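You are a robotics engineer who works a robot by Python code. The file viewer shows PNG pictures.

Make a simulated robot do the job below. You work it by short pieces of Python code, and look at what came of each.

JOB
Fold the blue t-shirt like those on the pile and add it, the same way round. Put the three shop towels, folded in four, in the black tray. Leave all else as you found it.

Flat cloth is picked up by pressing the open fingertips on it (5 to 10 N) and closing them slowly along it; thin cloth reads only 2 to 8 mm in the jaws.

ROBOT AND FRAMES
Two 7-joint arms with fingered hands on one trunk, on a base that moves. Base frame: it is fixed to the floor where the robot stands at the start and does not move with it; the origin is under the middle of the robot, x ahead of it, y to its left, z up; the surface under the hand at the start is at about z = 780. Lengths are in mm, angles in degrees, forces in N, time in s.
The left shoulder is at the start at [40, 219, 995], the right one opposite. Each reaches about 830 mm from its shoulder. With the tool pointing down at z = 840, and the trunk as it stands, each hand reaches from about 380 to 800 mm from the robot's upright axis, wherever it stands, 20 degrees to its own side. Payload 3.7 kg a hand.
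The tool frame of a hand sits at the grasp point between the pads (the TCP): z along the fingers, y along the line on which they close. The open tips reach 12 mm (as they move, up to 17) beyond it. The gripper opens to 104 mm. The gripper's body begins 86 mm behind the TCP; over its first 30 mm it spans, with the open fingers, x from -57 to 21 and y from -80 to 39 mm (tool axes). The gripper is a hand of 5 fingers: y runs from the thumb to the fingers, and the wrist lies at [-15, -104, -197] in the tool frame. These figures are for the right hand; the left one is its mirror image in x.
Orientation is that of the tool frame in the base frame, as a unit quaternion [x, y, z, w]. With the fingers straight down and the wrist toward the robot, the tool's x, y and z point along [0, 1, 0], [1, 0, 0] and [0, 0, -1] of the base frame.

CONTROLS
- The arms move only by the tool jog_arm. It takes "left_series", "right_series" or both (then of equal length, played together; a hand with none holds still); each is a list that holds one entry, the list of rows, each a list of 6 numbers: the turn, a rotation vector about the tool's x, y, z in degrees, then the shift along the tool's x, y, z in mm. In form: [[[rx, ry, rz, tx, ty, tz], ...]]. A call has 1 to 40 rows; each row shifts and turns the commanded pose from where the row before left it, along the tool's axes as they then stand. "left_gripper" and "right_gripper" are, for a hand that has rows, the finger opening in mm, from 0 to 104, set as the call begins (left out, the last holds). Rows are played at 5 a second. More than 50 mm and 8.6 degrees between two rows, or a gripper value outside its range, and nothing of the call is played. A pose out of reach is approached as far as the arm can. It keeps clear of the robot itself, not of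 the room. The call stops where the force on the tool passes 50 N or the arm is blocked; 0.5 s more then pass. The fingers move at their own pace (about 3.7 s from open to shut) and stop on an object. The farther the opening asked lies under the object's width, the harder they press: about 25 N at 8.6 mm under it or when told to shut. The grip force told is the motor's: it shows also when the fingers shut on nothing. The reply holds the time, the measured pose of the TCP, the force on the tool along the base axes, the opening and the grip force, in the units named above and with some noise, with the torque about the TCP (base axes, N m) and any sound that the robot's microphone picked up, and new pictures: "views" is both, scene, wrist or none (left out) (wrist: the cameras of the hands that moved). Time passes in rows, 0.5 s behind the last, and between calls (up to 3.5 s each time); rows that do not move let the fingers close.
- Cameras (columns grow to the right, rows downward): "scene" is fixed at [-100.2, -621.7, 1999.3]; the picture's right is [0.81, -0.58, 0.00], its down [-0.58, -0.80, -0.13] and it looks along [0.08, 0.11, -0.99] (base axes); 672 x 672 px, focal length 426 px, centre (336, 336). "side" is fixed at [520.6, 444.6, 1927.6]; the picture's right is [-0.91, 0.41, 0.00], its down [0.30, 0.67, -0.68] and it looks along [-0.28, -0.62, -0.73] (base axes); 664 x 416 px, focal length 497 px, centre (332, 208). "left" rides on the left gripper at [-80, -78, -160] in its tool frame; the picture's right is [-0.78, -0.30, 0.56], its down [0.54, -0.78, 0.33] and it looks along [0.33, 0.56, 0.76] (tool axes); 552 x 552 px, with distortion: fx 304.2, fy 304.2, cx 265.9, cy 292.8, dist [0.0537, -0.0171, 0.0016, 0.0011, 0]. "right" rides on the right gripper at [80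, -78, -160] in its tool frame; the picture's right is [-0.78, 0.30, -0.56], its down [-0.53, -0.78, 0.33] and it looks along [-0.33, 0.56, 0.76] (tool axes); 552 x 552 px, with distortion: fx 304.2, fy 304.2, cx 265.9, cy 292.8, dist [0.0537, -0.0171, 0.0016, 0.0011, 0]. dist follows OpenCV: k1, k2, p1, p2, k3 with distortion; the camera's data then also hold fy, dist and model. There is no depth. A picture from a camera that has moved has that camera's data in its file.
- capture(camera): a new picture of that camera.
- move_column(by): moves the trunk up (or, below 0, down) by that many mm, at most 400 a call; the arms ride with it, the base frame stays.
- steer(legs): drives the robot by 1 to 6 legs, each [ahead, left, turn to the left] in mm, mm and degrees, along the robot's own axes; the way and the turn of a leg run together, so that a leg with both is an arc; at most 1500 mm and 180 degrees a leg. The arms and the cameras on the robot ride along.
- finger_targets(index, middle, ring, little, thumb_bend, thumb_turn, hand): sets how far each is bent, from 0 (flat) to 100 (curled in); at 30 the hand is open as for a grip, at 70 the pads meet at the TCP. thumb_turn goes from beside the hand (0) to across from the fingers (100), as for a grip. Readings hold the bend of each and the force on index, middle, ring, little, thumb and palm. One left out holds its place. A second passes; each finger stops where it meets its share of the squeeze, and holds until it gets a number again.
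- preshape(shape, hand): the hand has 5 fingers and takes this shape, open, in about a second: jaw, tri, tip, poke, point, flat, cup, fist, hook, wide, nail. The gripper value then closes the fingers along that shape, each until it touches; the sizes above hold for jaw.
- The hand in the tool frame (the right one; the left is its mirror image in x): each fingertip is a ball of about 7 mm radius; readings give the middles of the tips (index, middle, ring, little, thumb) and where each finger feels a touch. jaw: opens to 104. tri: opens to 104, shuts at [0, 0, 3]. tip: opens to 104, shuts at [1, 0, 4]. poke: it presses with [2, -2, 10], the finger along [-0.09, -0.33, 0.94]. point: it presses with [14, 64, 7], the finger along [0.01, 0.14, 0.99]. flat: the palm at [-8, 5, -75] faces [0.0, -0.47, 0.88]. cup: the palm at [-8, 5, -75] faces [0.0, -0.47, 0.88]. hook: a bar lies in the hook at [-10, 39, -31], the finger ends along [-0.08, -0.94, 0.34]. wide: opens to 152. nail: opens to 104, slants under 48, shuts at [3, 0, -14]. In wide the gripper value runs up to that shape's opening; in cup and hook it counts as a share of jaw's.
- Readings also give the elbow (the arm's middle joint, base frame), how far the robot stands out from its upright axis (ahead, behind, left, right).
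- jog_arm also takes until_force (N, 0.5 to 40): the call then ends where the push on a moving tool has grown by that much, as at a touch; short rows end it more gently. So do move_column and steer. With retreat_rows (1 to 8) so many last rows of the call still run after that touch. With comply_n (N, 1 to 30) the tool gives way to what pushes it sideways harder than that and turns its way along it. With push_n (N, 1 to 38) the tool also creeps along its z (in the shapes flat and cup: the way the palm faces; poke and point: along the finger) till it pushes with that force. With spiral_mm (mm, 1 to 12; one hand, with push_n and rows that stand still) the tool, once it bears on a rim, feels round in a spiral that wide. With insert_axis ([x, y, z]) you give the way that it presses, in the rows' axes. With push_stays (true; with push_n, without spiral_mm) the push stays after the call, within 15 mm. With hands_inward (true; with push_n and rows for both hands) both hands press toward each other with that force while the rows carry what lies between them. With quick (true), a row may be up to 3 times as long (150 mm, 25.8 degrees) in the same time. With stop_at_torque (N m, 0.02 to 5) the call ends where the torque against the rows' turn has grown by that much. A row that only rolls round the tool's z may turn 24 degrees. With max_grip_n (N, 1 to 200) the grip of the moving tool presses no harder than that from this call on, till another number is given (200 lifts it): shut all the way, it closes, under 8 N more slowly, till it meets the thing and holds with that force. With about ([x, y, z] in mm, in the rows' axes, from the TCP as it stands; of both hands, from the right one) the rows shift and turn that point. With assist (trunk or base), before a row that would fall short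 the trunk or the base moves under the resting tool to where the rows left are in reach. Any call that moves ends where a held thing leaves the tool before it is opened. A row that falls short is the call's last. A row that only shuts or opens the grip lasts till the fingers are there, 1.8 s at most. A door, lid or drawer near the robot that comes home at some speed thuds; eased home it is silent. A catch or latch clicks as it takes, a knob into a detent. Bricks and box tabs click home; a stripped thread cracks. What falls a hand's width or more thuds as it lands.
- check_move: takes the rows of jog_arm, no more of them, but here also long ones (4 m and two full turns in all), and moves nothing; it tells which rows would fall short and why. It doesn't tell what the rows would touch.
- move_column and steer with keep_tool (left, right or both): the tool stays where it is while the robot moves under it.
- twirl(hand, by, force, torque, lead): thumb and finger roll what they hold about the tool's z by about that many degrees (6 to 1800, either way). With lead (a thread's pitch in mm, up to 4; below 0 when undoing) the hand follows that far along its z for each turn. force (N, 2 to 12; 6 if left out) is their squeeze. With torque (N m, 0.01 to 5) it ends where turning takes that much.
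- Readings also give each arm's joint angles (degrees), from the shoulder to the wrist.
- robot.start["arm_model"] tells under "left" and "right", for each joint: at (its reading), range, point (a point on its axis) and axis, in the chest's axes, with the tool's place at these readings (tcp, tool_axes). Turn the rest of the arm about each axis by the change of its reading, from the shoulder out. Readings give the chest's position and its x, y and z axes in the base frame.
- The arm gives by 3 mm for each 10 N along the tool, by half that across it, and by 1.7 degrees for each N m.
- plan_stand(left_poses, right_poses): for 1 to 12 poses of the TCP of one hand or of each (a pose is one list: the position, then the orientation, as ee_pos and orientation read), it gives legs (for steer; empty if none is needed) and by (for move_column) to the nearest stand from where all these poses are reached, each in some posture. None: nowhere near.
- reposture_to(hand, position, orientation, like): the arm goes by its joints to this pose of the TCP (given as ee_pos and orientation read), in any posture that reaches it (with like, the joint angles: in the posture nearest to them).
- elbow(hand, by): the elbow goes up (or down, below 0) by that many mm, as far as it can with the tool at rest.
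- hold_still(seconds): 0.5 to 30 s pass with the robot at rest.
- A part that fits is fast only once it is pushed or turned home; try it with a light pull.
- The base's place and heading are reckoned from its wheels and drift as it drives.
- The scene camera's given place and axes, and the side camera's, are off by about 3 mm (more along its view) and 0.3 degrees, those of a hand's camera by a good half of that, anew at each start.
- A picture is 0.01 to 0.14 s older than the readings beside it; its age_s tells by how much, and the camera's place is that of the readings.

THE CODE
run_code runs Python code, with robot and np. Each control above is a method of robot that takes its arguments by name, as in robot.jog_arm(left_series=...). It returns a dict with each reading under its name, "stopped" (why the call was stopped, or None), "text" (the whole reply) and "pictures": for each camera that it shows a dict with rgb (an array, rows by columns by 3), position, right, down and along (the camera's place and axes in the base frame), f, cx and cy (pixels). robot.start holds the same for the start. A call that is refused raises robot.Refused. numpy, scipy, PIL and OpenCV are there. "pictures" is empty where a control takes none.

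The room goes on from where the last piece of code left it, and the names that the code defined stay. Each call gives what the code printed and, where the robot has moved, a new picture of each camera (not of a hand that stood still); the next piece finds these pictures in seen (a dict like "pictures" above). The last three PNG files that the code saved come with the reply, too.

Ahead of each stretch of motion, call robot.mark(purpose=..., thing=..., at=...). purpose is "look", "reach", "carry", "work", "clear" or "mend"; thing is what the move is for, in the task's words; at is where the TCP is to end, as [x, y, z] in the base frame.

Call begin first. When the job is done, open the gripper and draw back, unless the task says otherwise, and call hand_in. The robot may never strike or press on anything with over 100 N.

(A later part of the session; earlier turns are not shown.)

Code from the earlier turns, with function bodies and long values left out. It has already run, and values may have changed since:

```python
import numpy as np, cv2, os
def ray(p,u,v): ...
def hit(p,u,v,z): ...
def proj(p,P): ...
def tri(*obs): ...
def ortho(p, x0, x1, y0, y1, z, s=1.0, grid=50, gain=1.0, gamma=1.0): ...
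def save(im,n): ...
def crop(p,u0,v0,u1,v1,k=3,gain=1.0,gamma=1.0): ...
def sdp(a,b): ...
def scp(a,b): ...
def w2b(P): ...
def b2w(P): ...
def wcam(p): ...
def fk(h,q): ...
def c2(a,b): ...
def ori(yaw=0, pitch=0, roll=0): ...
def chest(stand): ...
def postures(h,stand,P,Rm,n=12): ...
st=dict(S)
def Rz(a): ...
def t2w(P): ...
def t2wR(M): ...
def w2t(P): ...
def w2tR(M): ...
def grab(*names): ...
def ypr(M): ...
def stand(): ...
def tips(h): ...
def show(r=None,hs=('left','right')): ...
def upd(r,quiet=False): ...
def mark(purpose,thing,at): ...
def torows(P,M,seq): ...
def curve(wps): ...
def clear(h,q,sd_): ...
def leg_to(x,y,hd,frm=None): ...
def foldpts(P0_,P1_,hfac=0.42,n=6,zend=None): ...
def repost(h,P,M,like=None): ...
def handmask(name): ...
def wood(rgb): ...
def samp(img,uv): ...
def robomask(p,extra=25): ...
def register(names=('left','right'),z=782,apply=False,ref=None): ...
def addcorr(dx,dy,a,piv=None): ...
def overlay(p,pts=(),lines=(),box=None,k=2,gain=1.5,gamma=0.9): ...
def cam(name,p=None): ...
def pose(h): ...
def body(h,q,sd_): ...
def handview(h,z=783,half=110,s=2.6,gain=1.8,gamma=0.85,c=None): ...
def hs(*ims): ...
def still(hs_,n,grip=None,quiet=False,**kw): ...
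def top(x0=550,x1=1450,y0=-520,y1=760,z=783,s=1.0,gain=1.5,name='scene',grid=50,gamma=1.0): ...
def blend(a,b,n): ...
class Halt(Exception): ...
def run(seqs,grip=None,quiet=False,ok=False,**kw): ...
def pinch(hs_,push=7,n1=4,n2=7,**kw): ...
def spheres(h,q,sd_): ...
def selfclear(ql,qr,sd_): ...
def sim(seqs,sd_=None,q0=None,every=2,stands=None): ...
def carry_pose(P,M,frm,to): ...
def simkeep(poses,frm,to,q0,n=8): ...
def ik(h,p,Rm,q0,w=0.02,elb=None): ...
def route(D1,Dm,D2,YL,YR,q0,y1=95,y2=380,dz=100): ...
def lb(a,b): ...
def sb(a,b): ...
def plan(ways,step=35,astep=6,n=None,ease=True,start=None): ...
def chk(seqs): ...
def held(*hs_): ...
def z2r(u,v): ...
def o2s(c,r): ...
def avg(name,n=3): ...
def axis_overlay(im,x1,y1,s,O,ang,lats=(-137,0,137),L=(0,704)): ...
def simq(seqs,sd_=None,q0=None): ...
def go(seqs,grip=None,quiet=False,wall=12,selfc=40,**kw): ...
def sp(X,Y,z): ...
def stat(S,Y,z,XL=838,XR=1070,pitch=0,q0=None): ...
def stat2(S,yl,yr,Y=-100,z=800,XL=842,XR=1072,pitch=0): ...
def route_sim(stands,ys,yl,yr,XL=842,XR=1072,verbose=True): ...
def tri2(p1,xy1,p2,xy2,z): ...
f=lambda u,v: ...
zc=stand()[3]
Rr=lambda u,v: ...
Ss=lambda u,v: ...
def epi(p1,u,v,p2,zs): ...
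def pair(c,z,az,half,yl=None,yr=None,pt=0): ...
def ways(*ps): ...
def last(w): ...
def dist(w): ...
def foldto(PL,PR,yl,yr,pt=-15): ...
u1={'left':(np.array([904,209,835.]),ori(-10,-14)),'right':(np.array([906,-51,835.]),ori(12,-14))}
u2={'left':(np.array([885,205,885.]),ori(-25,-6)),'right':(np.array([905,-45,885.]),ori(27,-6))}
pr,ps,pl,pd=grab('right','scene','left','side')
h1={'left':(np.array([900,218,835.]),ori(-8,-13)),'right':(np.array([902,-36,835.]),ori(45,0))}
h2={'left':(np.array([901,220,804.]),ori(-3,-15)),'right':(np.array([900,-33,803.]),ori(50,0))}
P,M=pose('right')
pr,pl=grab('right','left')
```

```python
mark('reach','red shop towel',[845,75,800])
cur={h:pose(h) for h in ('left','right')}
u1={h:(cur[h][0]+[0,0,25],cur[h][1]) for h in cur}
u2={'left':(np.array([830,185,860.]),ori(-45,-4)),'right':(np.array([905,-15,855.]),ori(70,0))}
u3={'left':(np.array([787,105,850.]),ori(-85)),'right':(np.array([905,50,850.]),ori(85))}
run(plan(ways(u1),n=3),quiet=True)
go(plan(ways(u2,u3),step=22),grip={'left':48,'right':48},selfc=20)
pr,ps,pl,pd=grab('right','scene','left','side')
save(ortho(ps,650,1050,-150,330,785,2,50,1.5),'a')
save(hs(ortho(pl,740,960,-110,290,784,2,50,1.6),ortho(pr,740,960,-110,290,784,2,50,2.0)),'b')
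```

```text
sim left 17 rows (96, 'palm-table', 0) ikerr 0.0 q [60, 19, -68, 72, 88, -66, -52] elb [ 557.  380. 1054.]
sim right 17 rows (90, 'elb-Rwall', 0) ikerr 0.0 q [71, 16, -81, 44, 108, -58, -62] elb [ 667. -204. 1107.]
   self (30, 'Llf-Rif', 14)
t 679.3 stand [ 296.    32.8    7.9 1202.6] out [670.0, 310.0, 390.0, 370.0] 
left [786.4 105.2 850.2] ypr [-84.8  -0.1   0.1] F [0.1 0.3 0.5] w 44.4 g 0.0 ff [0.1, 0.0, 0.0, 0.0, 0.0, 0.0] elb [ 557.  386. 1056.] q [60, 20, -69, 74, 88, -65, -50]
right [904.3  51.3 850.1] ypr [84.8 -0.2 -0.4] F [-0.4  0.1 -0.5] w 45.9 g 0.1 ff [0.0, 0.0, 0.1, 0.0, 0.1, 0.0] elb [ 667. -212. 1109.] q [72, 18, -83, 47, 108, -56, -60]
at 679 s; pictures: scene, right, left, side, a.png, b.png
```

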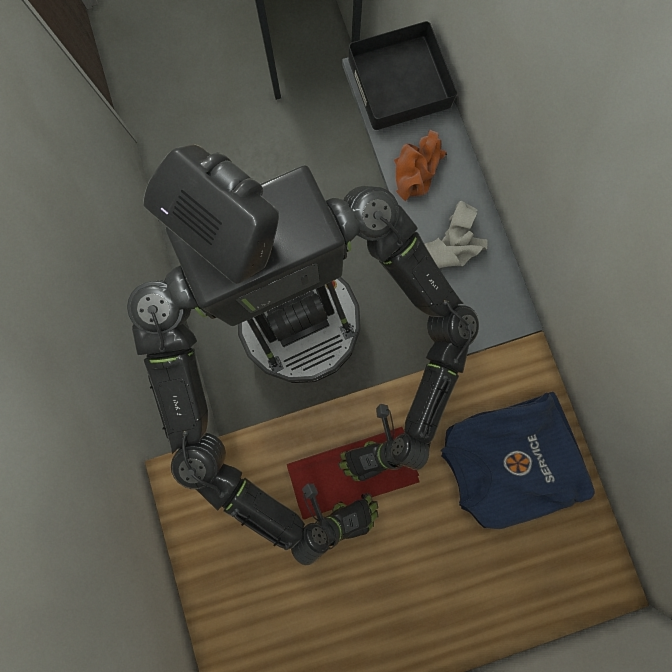

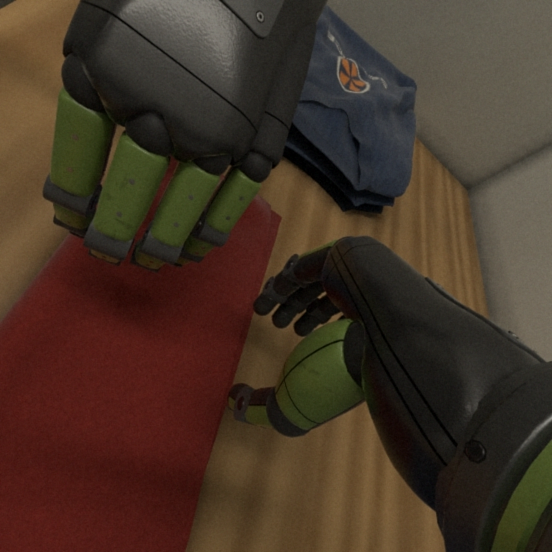

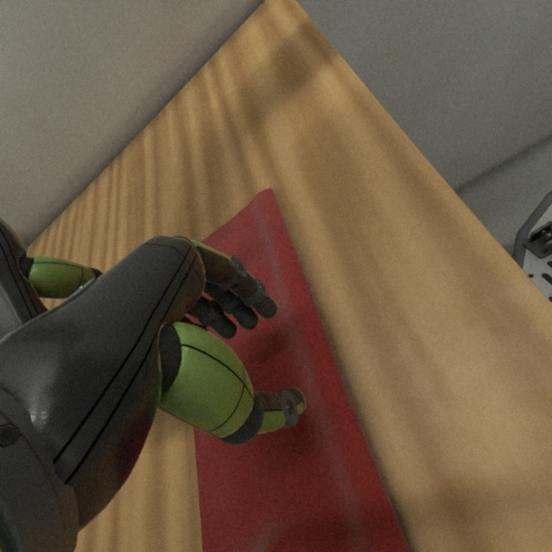

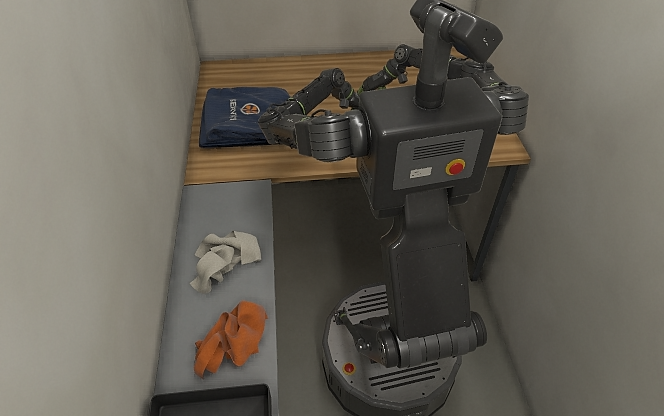

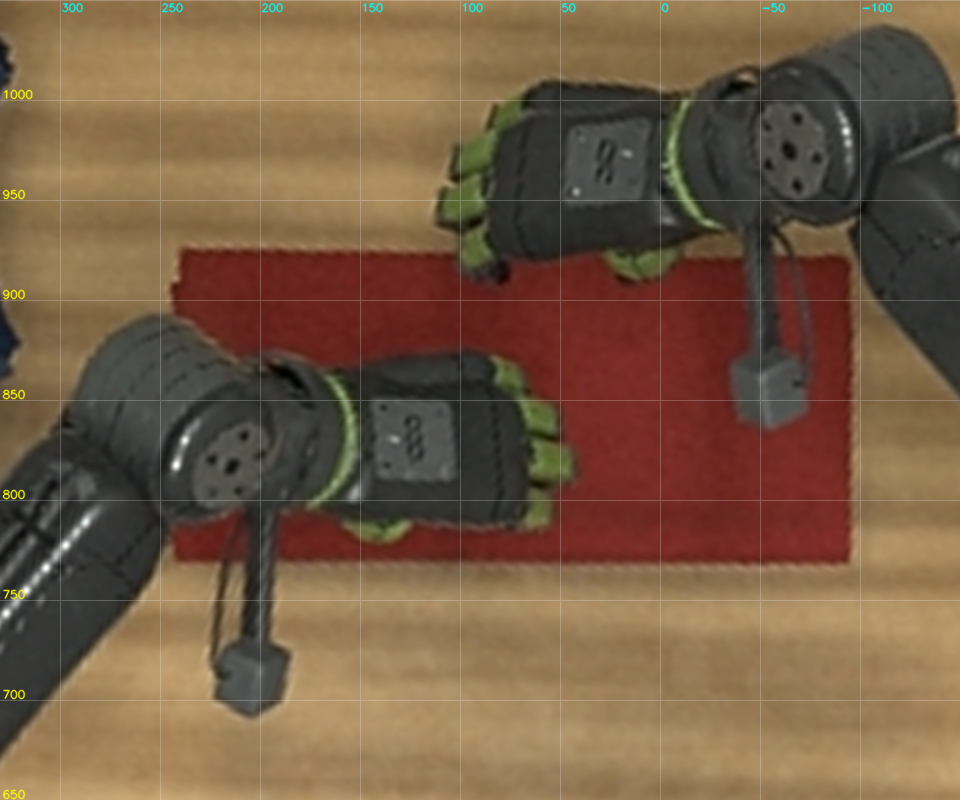

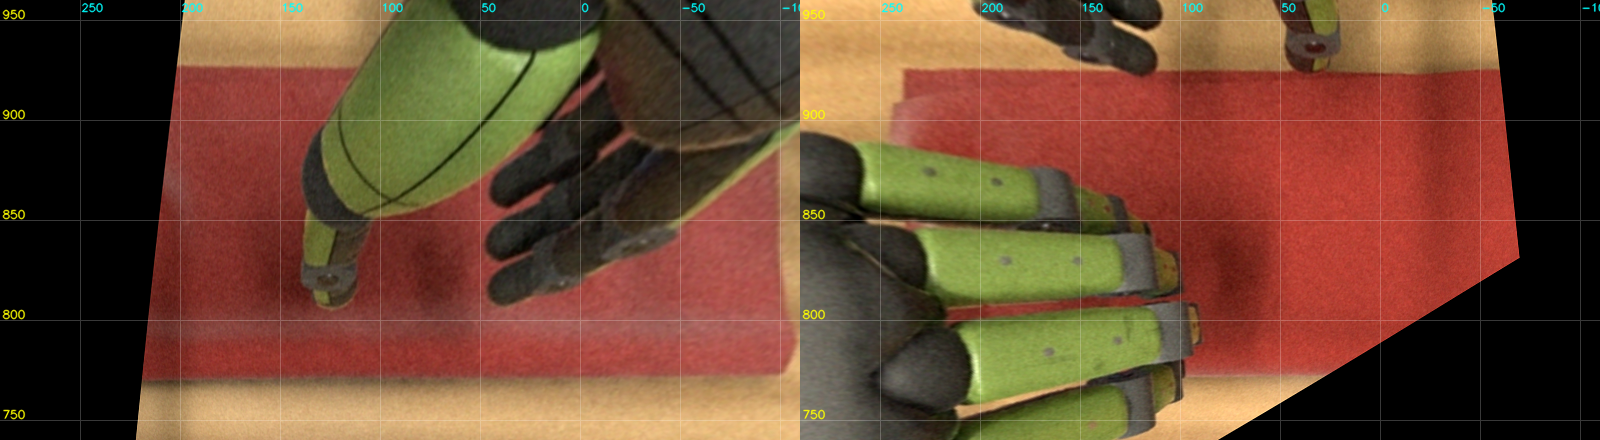

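```python
g={'left':(np.array([787,73,800.]),ori(-87)),'right':(np.array([903,73,799.]),ori(87))}
hv={'left':(np.array([787,79,820.]),ori(-87)),'right':(np.array([903,68,820.]),ori(87))}
go(plan(ways(hv,g),step=14),selfc=15)
pinch(['left','right'],7,n1=3,n2=9)
pr,ps,pl,pd=grab('right','scene','left','side')
save(hs(crop(pl,150,200,420,470,3,1.8),crop(pr,100,200,370,470,3,2.2)),'a')
```

```text
sim left 7 rows (74, 'palm-table', 6) ikerr 0.0 q [57, 13, -71, 63, 87, -62, -58] elb [ 561.  344. 1036.]
sim right 7 rows (73, 'palm-table', 6) ikerr 0.0 q [68, 6, -82, 26, 113, -57, -75] elb [ 660. -147. 1088.]
   self (28, 'Lpalm-Rpalm', 6)
t 681.8 stand [ 296.    32.8    7.9 1202.6] out [670.0, 310.0, 350.0, 310.0] 
left [786.9  72.4 799.4] ypr [-86.9   0.1   0.2] F [ 0.2 -0.2  0.1] w 44.4 g 0.0 ff [0.0, 0.1, 0.0, 0.0, 0.1, 0.0] elb [ 562.  350. 1038.] q [57, 14, -72, 65, 87, -60, -56]
right [902.7  73.2 799.9] ypr [87.   0.1  0.3] F [-0.8  0.3 -0.4] w 45.9 g 0.0 ff [0.0, 0.1, 0.0, 0.1, 0.0, 0.1] elb [ 659. -157. 1085.] q [67, 7, -80, 29, 109, -58, -72]
t 687.4 stand [ 296.    32.8    7.9 1202.8] out [670.0, 320.0, 350.0, 300.0] 
left [787.4  72.3 794.4] ypr [-87.    0.3   0.4] F [-0.6  0.   7.5] w 0.0 g 24.9 ff [0.0, 0.0, 0.1, 0.0, 0.1, 0.0] elb [ 560.  346. 1036.] q [56, 13, -72, 64, 88, -60, -58]
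right [902.7  74.3 793.3] ypr [87.   0.2  0.3] F [-2.7 -0.2  6.9] w 0.0 g 25.0 ff [0.0, 0.1, 0.0, 0.1, 0.1, 0.0] elb [ 657. -144. 1083.] q [67, 5, -78, 24, 109, -58, -75]
at 687 s; pictures: scene, right, left, side, a.png
```

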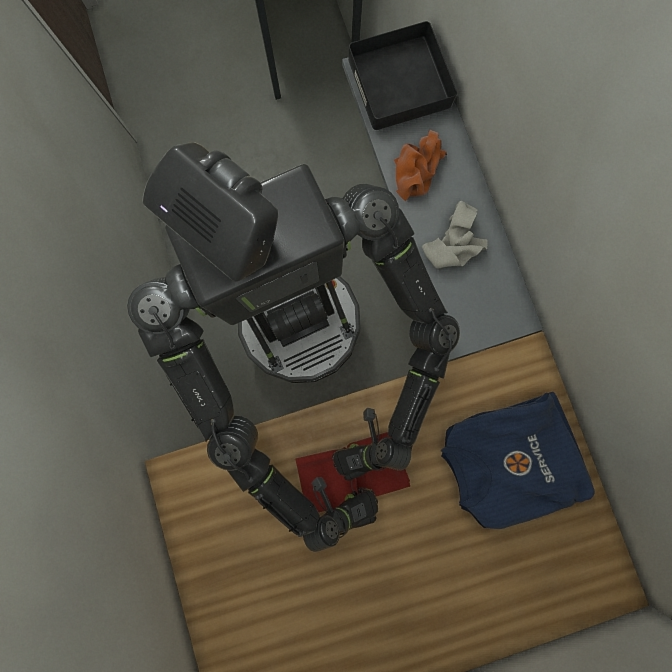

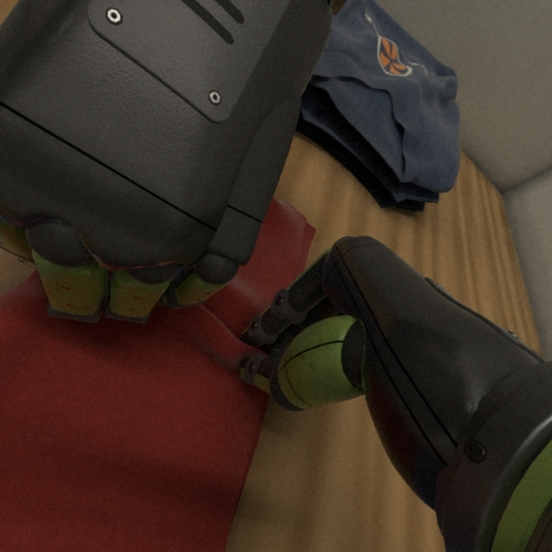

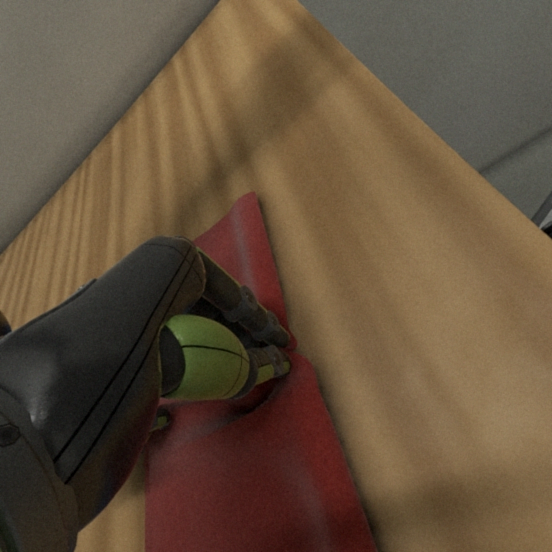

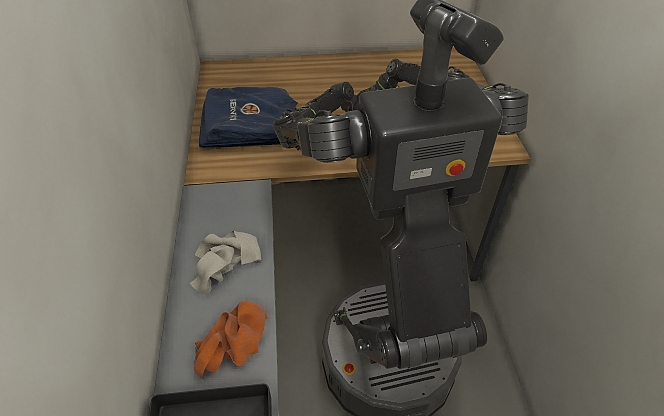

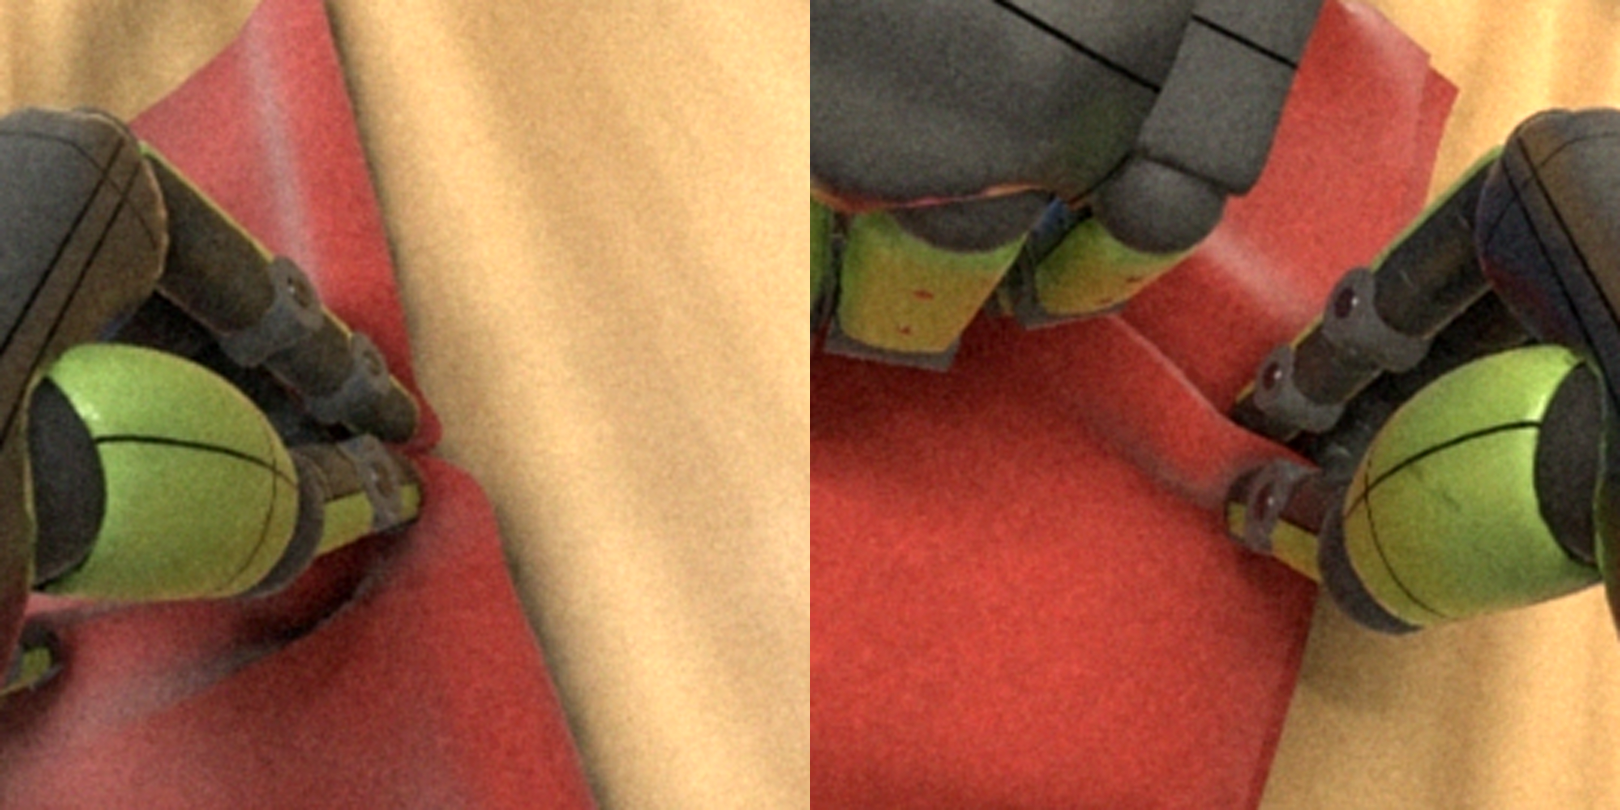

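```python
def spine(c,z,az,sp=116,yl=-87,yr=87):
    c=np.array([c[0],c[1],z],float);d=np.array([np.cos(np.radians(az)),np.sin(np.radians(az)),0])
    return {'left':(c-d*sp/2,ori(az+yl)),'right':(c+d*sp/2,ori(az+yr))}
w=plan(ways(spine((840,73),880,0),spine((795,73),1045,0)));q=sim(w)
ST=np.array([-290,60,95,zc])
c2={h:carry_pose(*last(w)[h],stand(),ST) for h in w};print({h:(c2[h][0].round(0),ypr(c2[h][1]).round(0)) for h in c2})
w2=plan(ways(spine((-400,561),1000,90),spine((-330,561),950,90),spine((-250,561),880,90),spine((-170,561),805,90)),start=c2);q2=sim(w2,ST,q)
mark('carry','red shop towel',[-170,561,805])
go(plan(ways(spine((841,73),875,0)),step=16),selfc=15)
pr,ps,pl,pd=grab('right','scene','left','side')
save(hs(crop(pl,100,150,500,550,2,1.8),crop(pr,0,150,400,550,2,2.2)),'a')
```

```text
sim left 10 rows (82, 'palm-table', 0) ikerr 0.0 q [77, 22, -64, 92, 95, -78, -28] elb [ 584.  397. 1142.]
sim right 10 rows (81, 'palm-table', 0) ikerr 0.0 q [89, 25, -81, 71, 108, -67, -37] elb [ 674. -252. 1204.]
   self (28, 'Lpalm-Rpalm', 0)
{'left': (array([-308.,  503., 1045.]), array([ 0., -0.,  0.])), 'right': (array([-302.,  618., 1045.]), array([174.,  -0.,   0.]))}
sim left 15 rows (79, 'palm-shelf', 14) ikerr 0.0 q [61, 0, -85, 67, 80, -50, -33] elb [-520.  358. 1048.]
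sim right 15 rows (33, 'wr-Lwall', 4) ikerr 0.0 q [64, 34, -81, 59, 111, -57, -72] elb [  62.  379. 1088.]
   self (28, 'Lpalm-Rpalm', 0)
sim left 7 rows (75, 'palm-table', 0) ikerr 0.0 q [63, 16, -70, 73, 88, -66, -48] elb [ 571.  366. 1068.]
sim right 7 rows (73, 'palm-table', 0) ikerr 0.0 q [74, 15, -83, 45, 109, -59, -60] elb [ 671. -196. 1121.]
   self (28, 'Lpalm-Rpalm', 0)
t 690.0 stand [ 296.    32.8    7.9 1202.7] out [670.0, 310.0, 370.0, 360.0] 
left [783.   72.8 871.9] ypr [-87.   -0.1  -0.2] F [ 0.7 -0.2  0. ] w 0.0 g 25.0 ff [0.0, 0.1, 0.0, 0.1, 0.0, 0.0] elb [ 570.  367. 1064.] q [62, 17, -70, 74, 87, -67, -47]
right [898.6  72.5 870.3] ypr [87.   0.1 -0.1] F [-0.8  0.1 -0.6] w 0.0 g 24.8 ff [0.0, 0.0, 0.0, 0.1, 0.1, 0.0] elb [ 668. -201. 1112.] q [72, 15, -79, 48, 104, -60, -58]
at 690 s; pictures: scene, right, left, side, a.png
```

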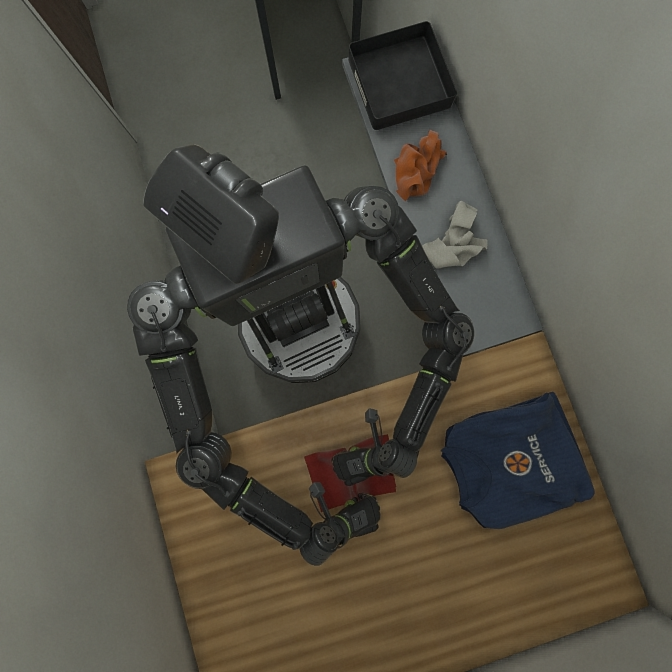

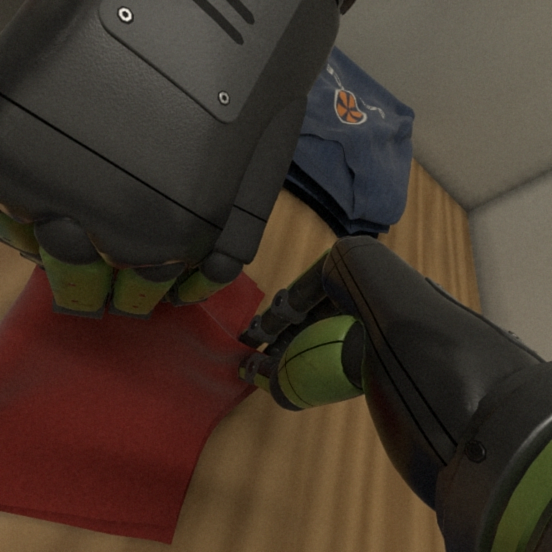

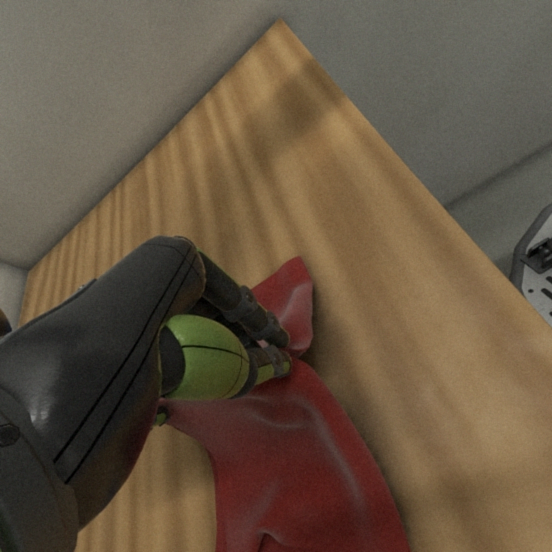

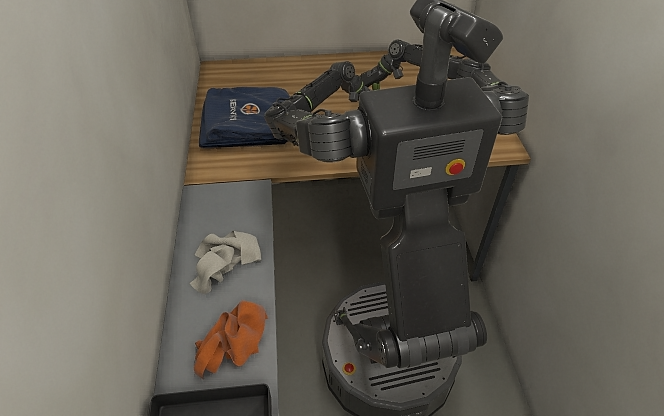

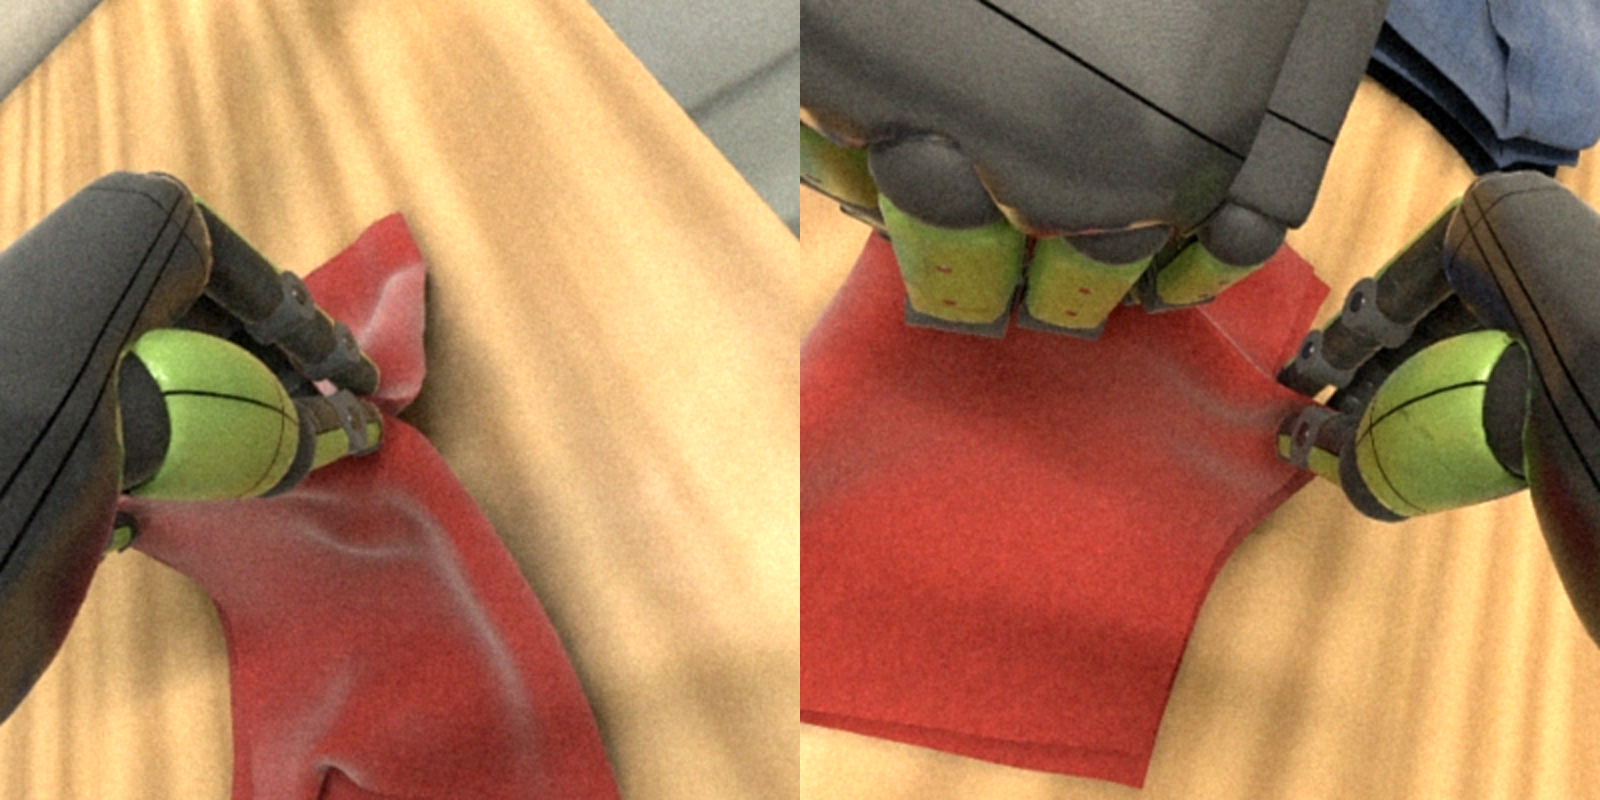

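```python
go(plan(ways(spine((835,73),950,0),spine((795,73),1045,0)),step=20),selfc=15)
pr,ps,pl,pd=grab('right','scene','left','side')
save(hs(crop(pl,100,150,500,550,2,1.8),crop(pr,0,150,400,550,2,2.2)),'a')
```

```text
sim left 12 rows (154, 'palm-table', 0) ikerr 0.0 q [76, 21, -63, 92, 94, -79, -28] elb [ 584.  395. 1138.]
sim right 12 rows (152, 'palm-table', 0) ikerr 0.0 q [87, 25, -78, 71, 105, -69, -36] elb [ 674. -250. 1195.]
   self (27, 'Lpalm-Rpalm', 0)
t 692.9 stand [ 296.    32.8    7.9 1202.2] out [620.0, 310.0, 390.0, 410.0] 
left [ 737.4   73.1 1045.3] ypr [-87.   -0.1  -0.1] F [ 0.6 -0.4  0.1] w 0.0 g 25.5 ff [0.0, 0.0, 0.1, 0.0, 0.0, 0.0] elb [ 584.  396. 1139.] q [76, 22, -63, 93, 94, -79, -27]
right [ 853.    73.3 1044.6] ypr [87.   0.1 -0.1] F [-0.9  0.1 -1. ] w 0.0 g 25.5 ff [0.0, 0.0, 0.0, 0.0, 0.0, 0.0] elb [ 673. -254. 1200.] q [89, 26, -80, 72, 106, -68, -35]
at 693 s; pictures: scene, right, left, side, a.png
```

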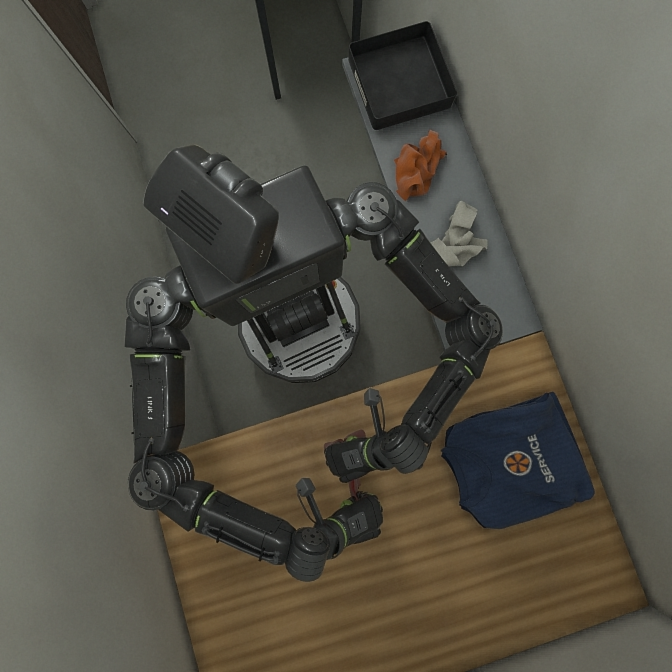

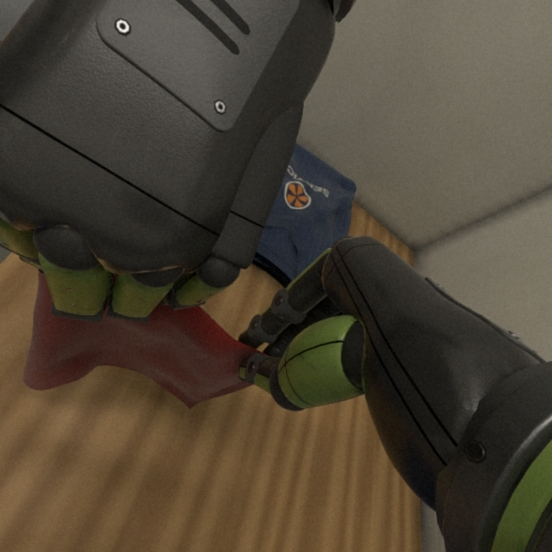

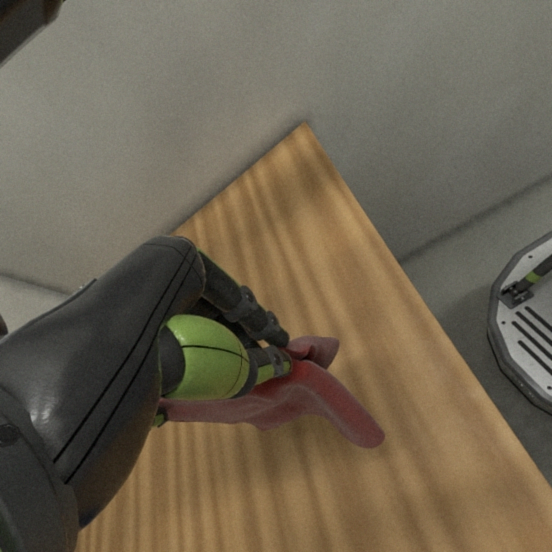

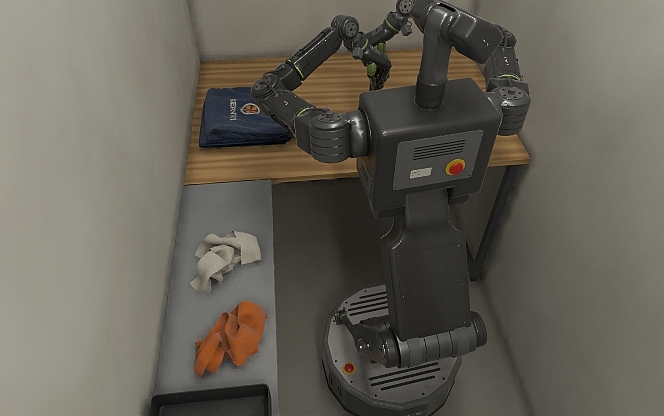

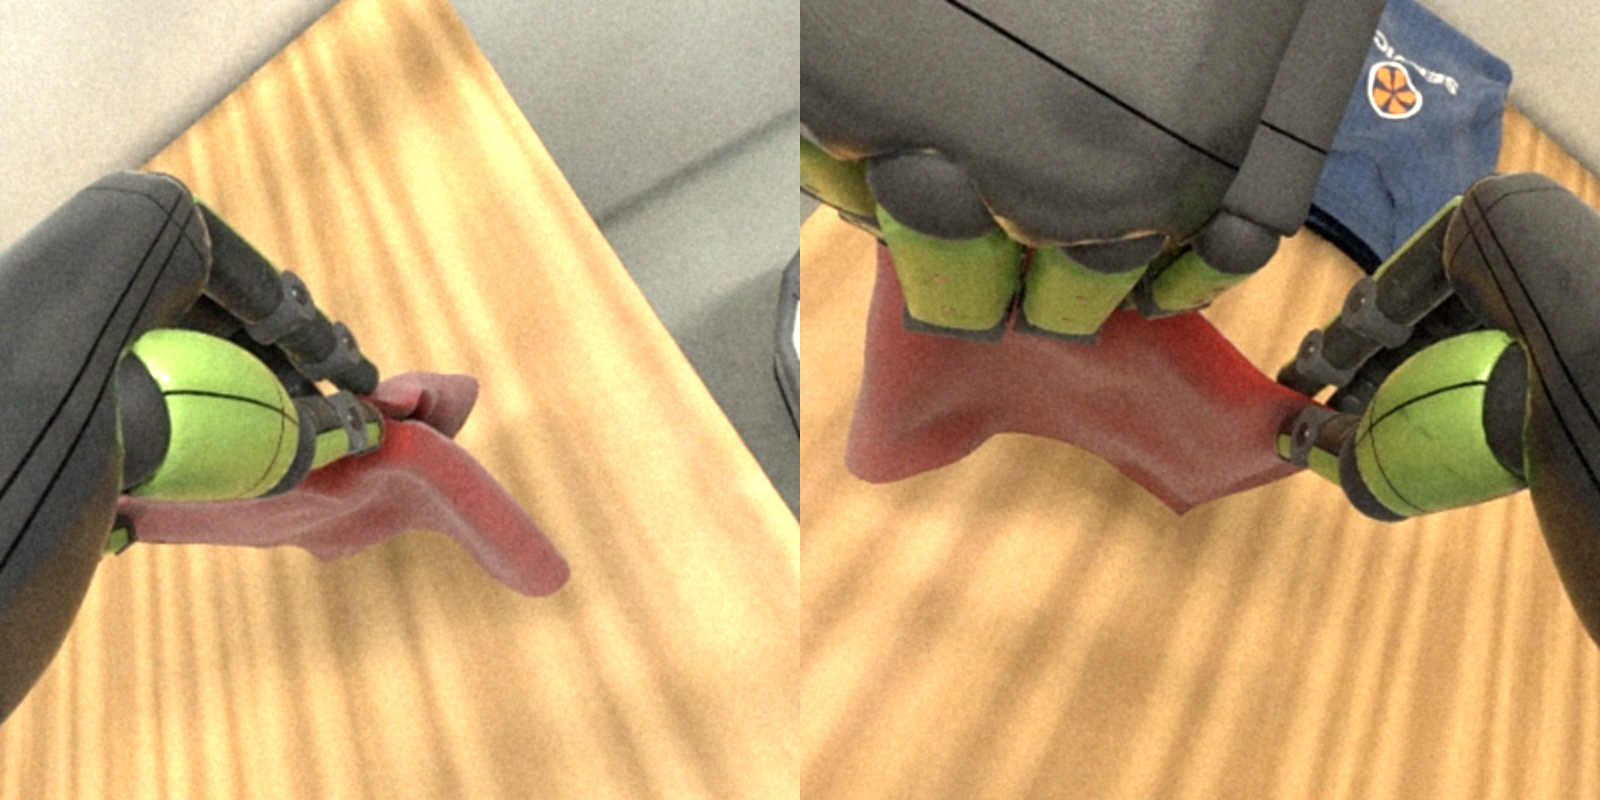

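```python
cur={h:pose(h) for h in ('left','right')}
qn={h:np.array(st[h+'_joint angles'],float) for h in cur}
def arcpts(frm,to,n=8):
    lg=leg_to(*to[:3],frm=frm);out=[]
    for k in range(1,n+1):
        t=k/n;th=np.radians(lg[2])*t;kk=np.sinc(th/2/np.pi)
        d=Rz(frm[2])[:2,:2]@Rz(np.degrees(th)/2)[:2,:2]@np.array(lg[:2])*t*kk
        out.append(np.array([frm[0]+d[0],frm[1]+d[1],frm[2]+lg[2]*t,frm[3]]))
    return out
def drivecheck(route,q=None):
    q={h:np.array(st[h+'_joint angles'],float) for h in ('left','right')} if q is None else q
    s=stand();res=[]
    for to in route:
        for sd in arcpts(s,to):
            res.append((min(clear(h,q[h],sd)+(h,) for h in q),sd[:3].round().tolist()))
        s=np.array([*to[:3],s[3]])
    print('drive',min(res))
for ST in (np.array([-290,60,100,zc]),np.array([-300,70,98,zc])):
    drivecheck([(0,10,48),ST])
    c2={h:carry_pose(*cur[h],stand(),ST) for h in cur};print({h:(c2[h][0].round(0),ypr(c2[h][1]).round(0)) for h in c2})
    w2=plan(ways(spine((-420,561),985,90),spine((-330,561),950,90),spine((-250,561),880,90),spine((-170,561),805,90)),start=c2);q2=sim(w2,ST,qn)
```

```text
drive ((30, 'lf-Lwall', 'right'), [-215.0, 73.0, 87.0])
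{'left': (array([-346.,  500., 1046.]), array([ 5., -0., -0.])), 'right': (array([-351.,  615., 1045.]), array([179.,   0.,  -0.]))}
sim left 15 rows (79, 'palm-shelf', 14) ikerr 0.0 q [62, -6, -88, 60, 85, -50, -39] elb [-509.  343. 1056.]
sim right 15 rows (33, 'wr-Lwall', 0) ikerr 0.0 q [62, 42, -79, 66, 110, -55, -69] elb [  76.  387. 1090.]
   self (28, 'Lpalm-Rpalm', 0)
drive ((24, 'lf-Lwall', 'right'), [-222.0, 80.0, 86.0])
{'left': (array([-341.,  511., 1046.]), array([ 3., -0., -0.])), 'right': (array([-341.,  627., 1045.]), array([177.,   0.,  -0.]))}
sim left 15 rows (79, 'palm-shelf', 14) ikerr 0.0 q [61, -4, -87, 64, 81, -50, -34] elb [-520.  358. 1052.]
sim right 15 rows (27, 'wr-Lwall', 0) ikerr 0.0 q [62, 42, -80, 67, 110, -55, -70] elb [  74.  386. 1089.]
   self (27, 'Lpalm-Rpalm', 0)
at 693 s; pictures: none, as the robot has not moved
```

```python
ST=np.array([-290,40,100,zc]);MID=np.array([0,0,48,zc])
drivecheck([MID,ST])
upd(robot.steer(legs=[leg_to(*MID[:3]),leg_to(*ST[:3],frm=MID)]))
ps=avg('scene');pl=avg('left');pr=avg('right')
save(hs(ortho(pl,-480,-40,380,760,783,1.7,50,2.2),ortho(pr,-480,-40,380,760,783,1.7,50,2.4)),'a')
save(top(650,1150,200,740,833,1.6),'b')
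```

```text
drive ((48, 'lf-Lwall', 'right'), [-216.0, 55.0, 87.0])
t 698.2 stand [-305.3   33.3  101.  1202.1] out [620.0, 310.0, 390.0, 410.0] 
left [-367.4  472.8 1044.2] ypr [ 6.3 -0.2 -0.2] F [ 0.1  0.6 -0.1] w 0.0 g 25.1 ff [0.1, 0.0, 0.0, 0.0, 0.0, 0.0] elb [-684.  296. 1139.] q [76, 22, -63, 93, 94, -79, -27]
right [-378.   582.5 1044. ] ypr [-1.798e+02  1.000e-01  0.000e+00] F [ 0.1 -0.9 -0.7] w 0.0 g 25.1 ff [0.0, 0.0, 0.0, 0.0, 0.0, 0.0] elb [ -40.  423. 1200.] q [89, 26, -80, 72, 106, -68, -35]
at 700 s; pictures: scene, right, left, side, a.png, b.png
```

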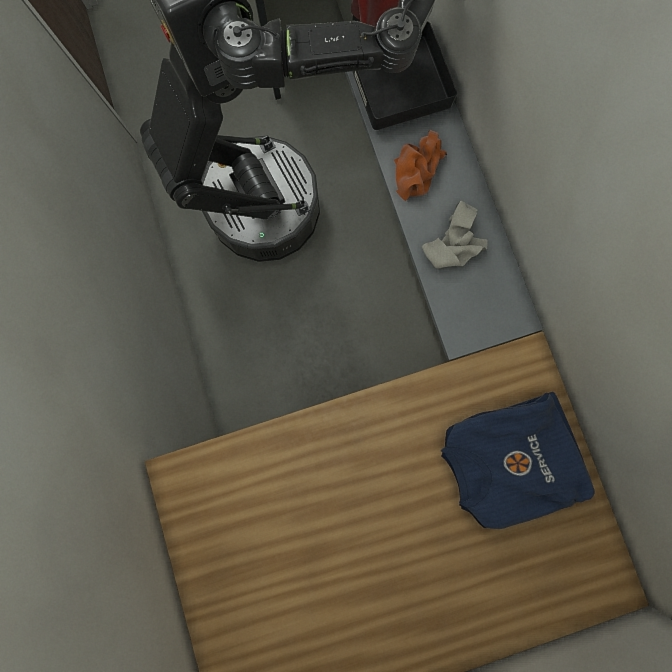

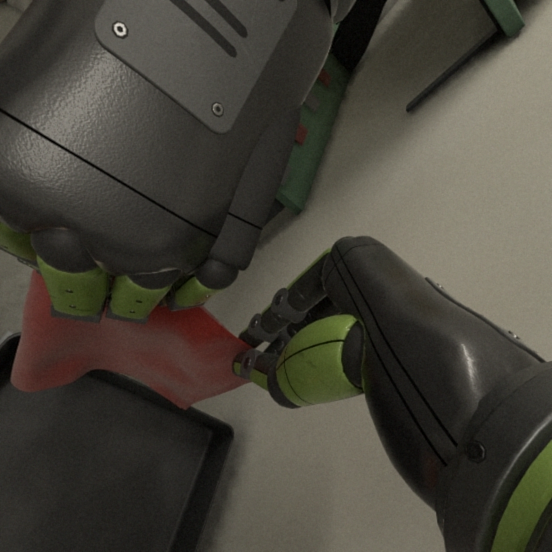

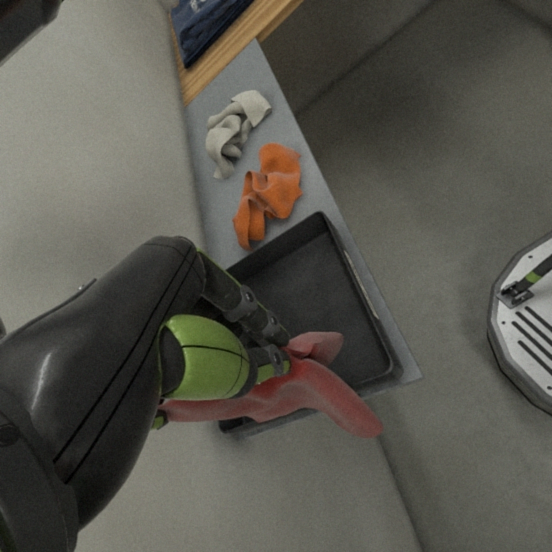

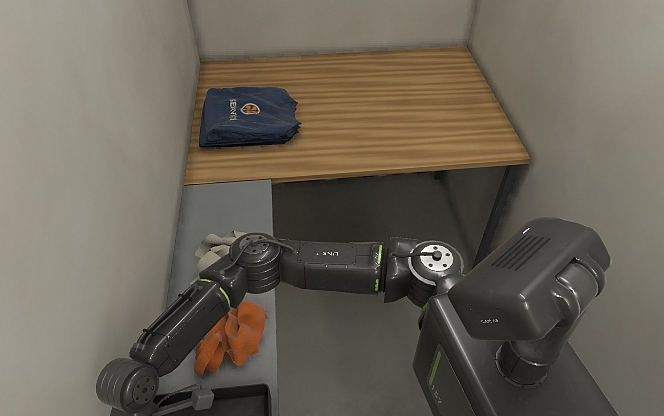

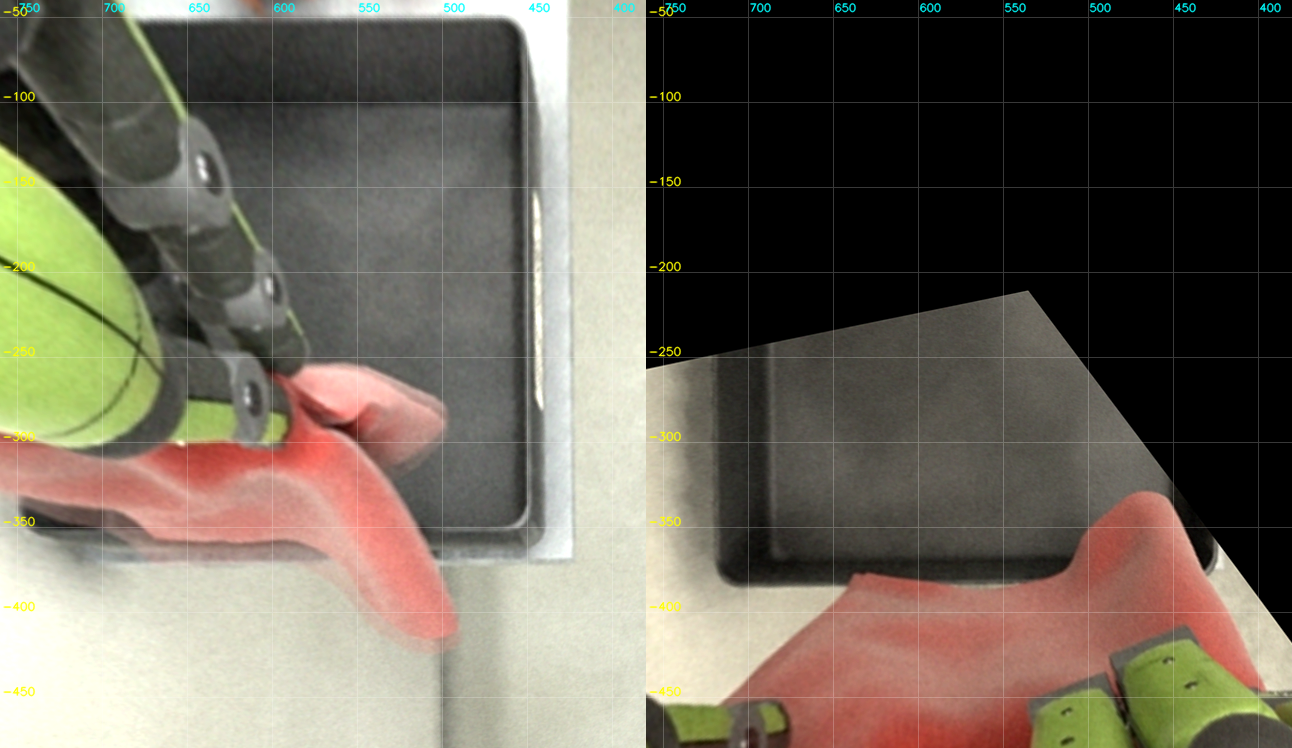

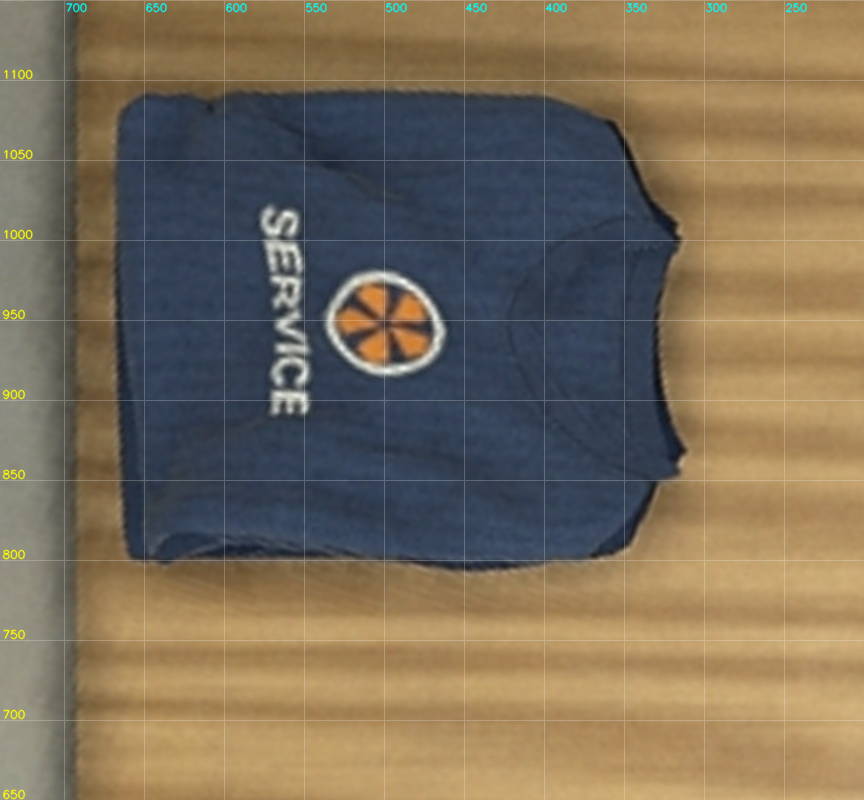

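```python
addcorr(5,10,0)
Yt=563
w=plan(ways(spine((-432,Yt-8),985,92),spine((-425,Yt),958,90),spine((-375,Yt),942,90),spine((-310,Yt),903,90),spine((-250,Yt),862,90),spine((-212,Yt),836,90)),step=18)
go(w,selfc=15)
pr,ps,pl,pd=grab('right','scene','left','side')
save(hs(crop(pl,100,150,552,552,2,2.2),crop(pr,0,150,400,552,2,2.5)),'a')
```

```text
CORR [ 2.02  9.13 -1.07]
sim left 25 rows (110, 'palm-shelf', 24) ikerr 0.0 q [67, -3, -88, 62, 91, -52, -41] elb [-543.  332. 1079.]
sim right 25 rows (31, 'wr-Lwall', 8) ikerr 0.0 q [66, 40, -79, 65, 109, -57, -65] elb [  45.  390. 1101.]
   self (22, 'Lpalm-Rpalm', 0)
t 705.7 stand [-300.3   43.3  101.  1201.3] out [620.0, 320.0, 270.0, 480.0] 
left [-212.3  504.8  836.3] ypr [2.9 0.1 0.1] F [ 0.   0.9 -0.1] w 0.0 g 25.0 ff [0.0, 0.0, 0.0, 0.0, 0.0, 0.1] elb [-541.  320. 1062.] q [63, -3, -81, 63, 85, -57, -41]
right [-213.6  621.1  836.4] ypr [177.2  -0.2   0.3] F [-0.3 -1.3 -0.6] w 0.0 g 25.0 ff [0.0, 0.0, 0.1, 0.0, 0.0, 0.0] elb [  44.  389. 1102.] q [66, 40, -79, 65, 109, -58, -64]
at 706 s; pictures: scene, right, left, side, a.png
```

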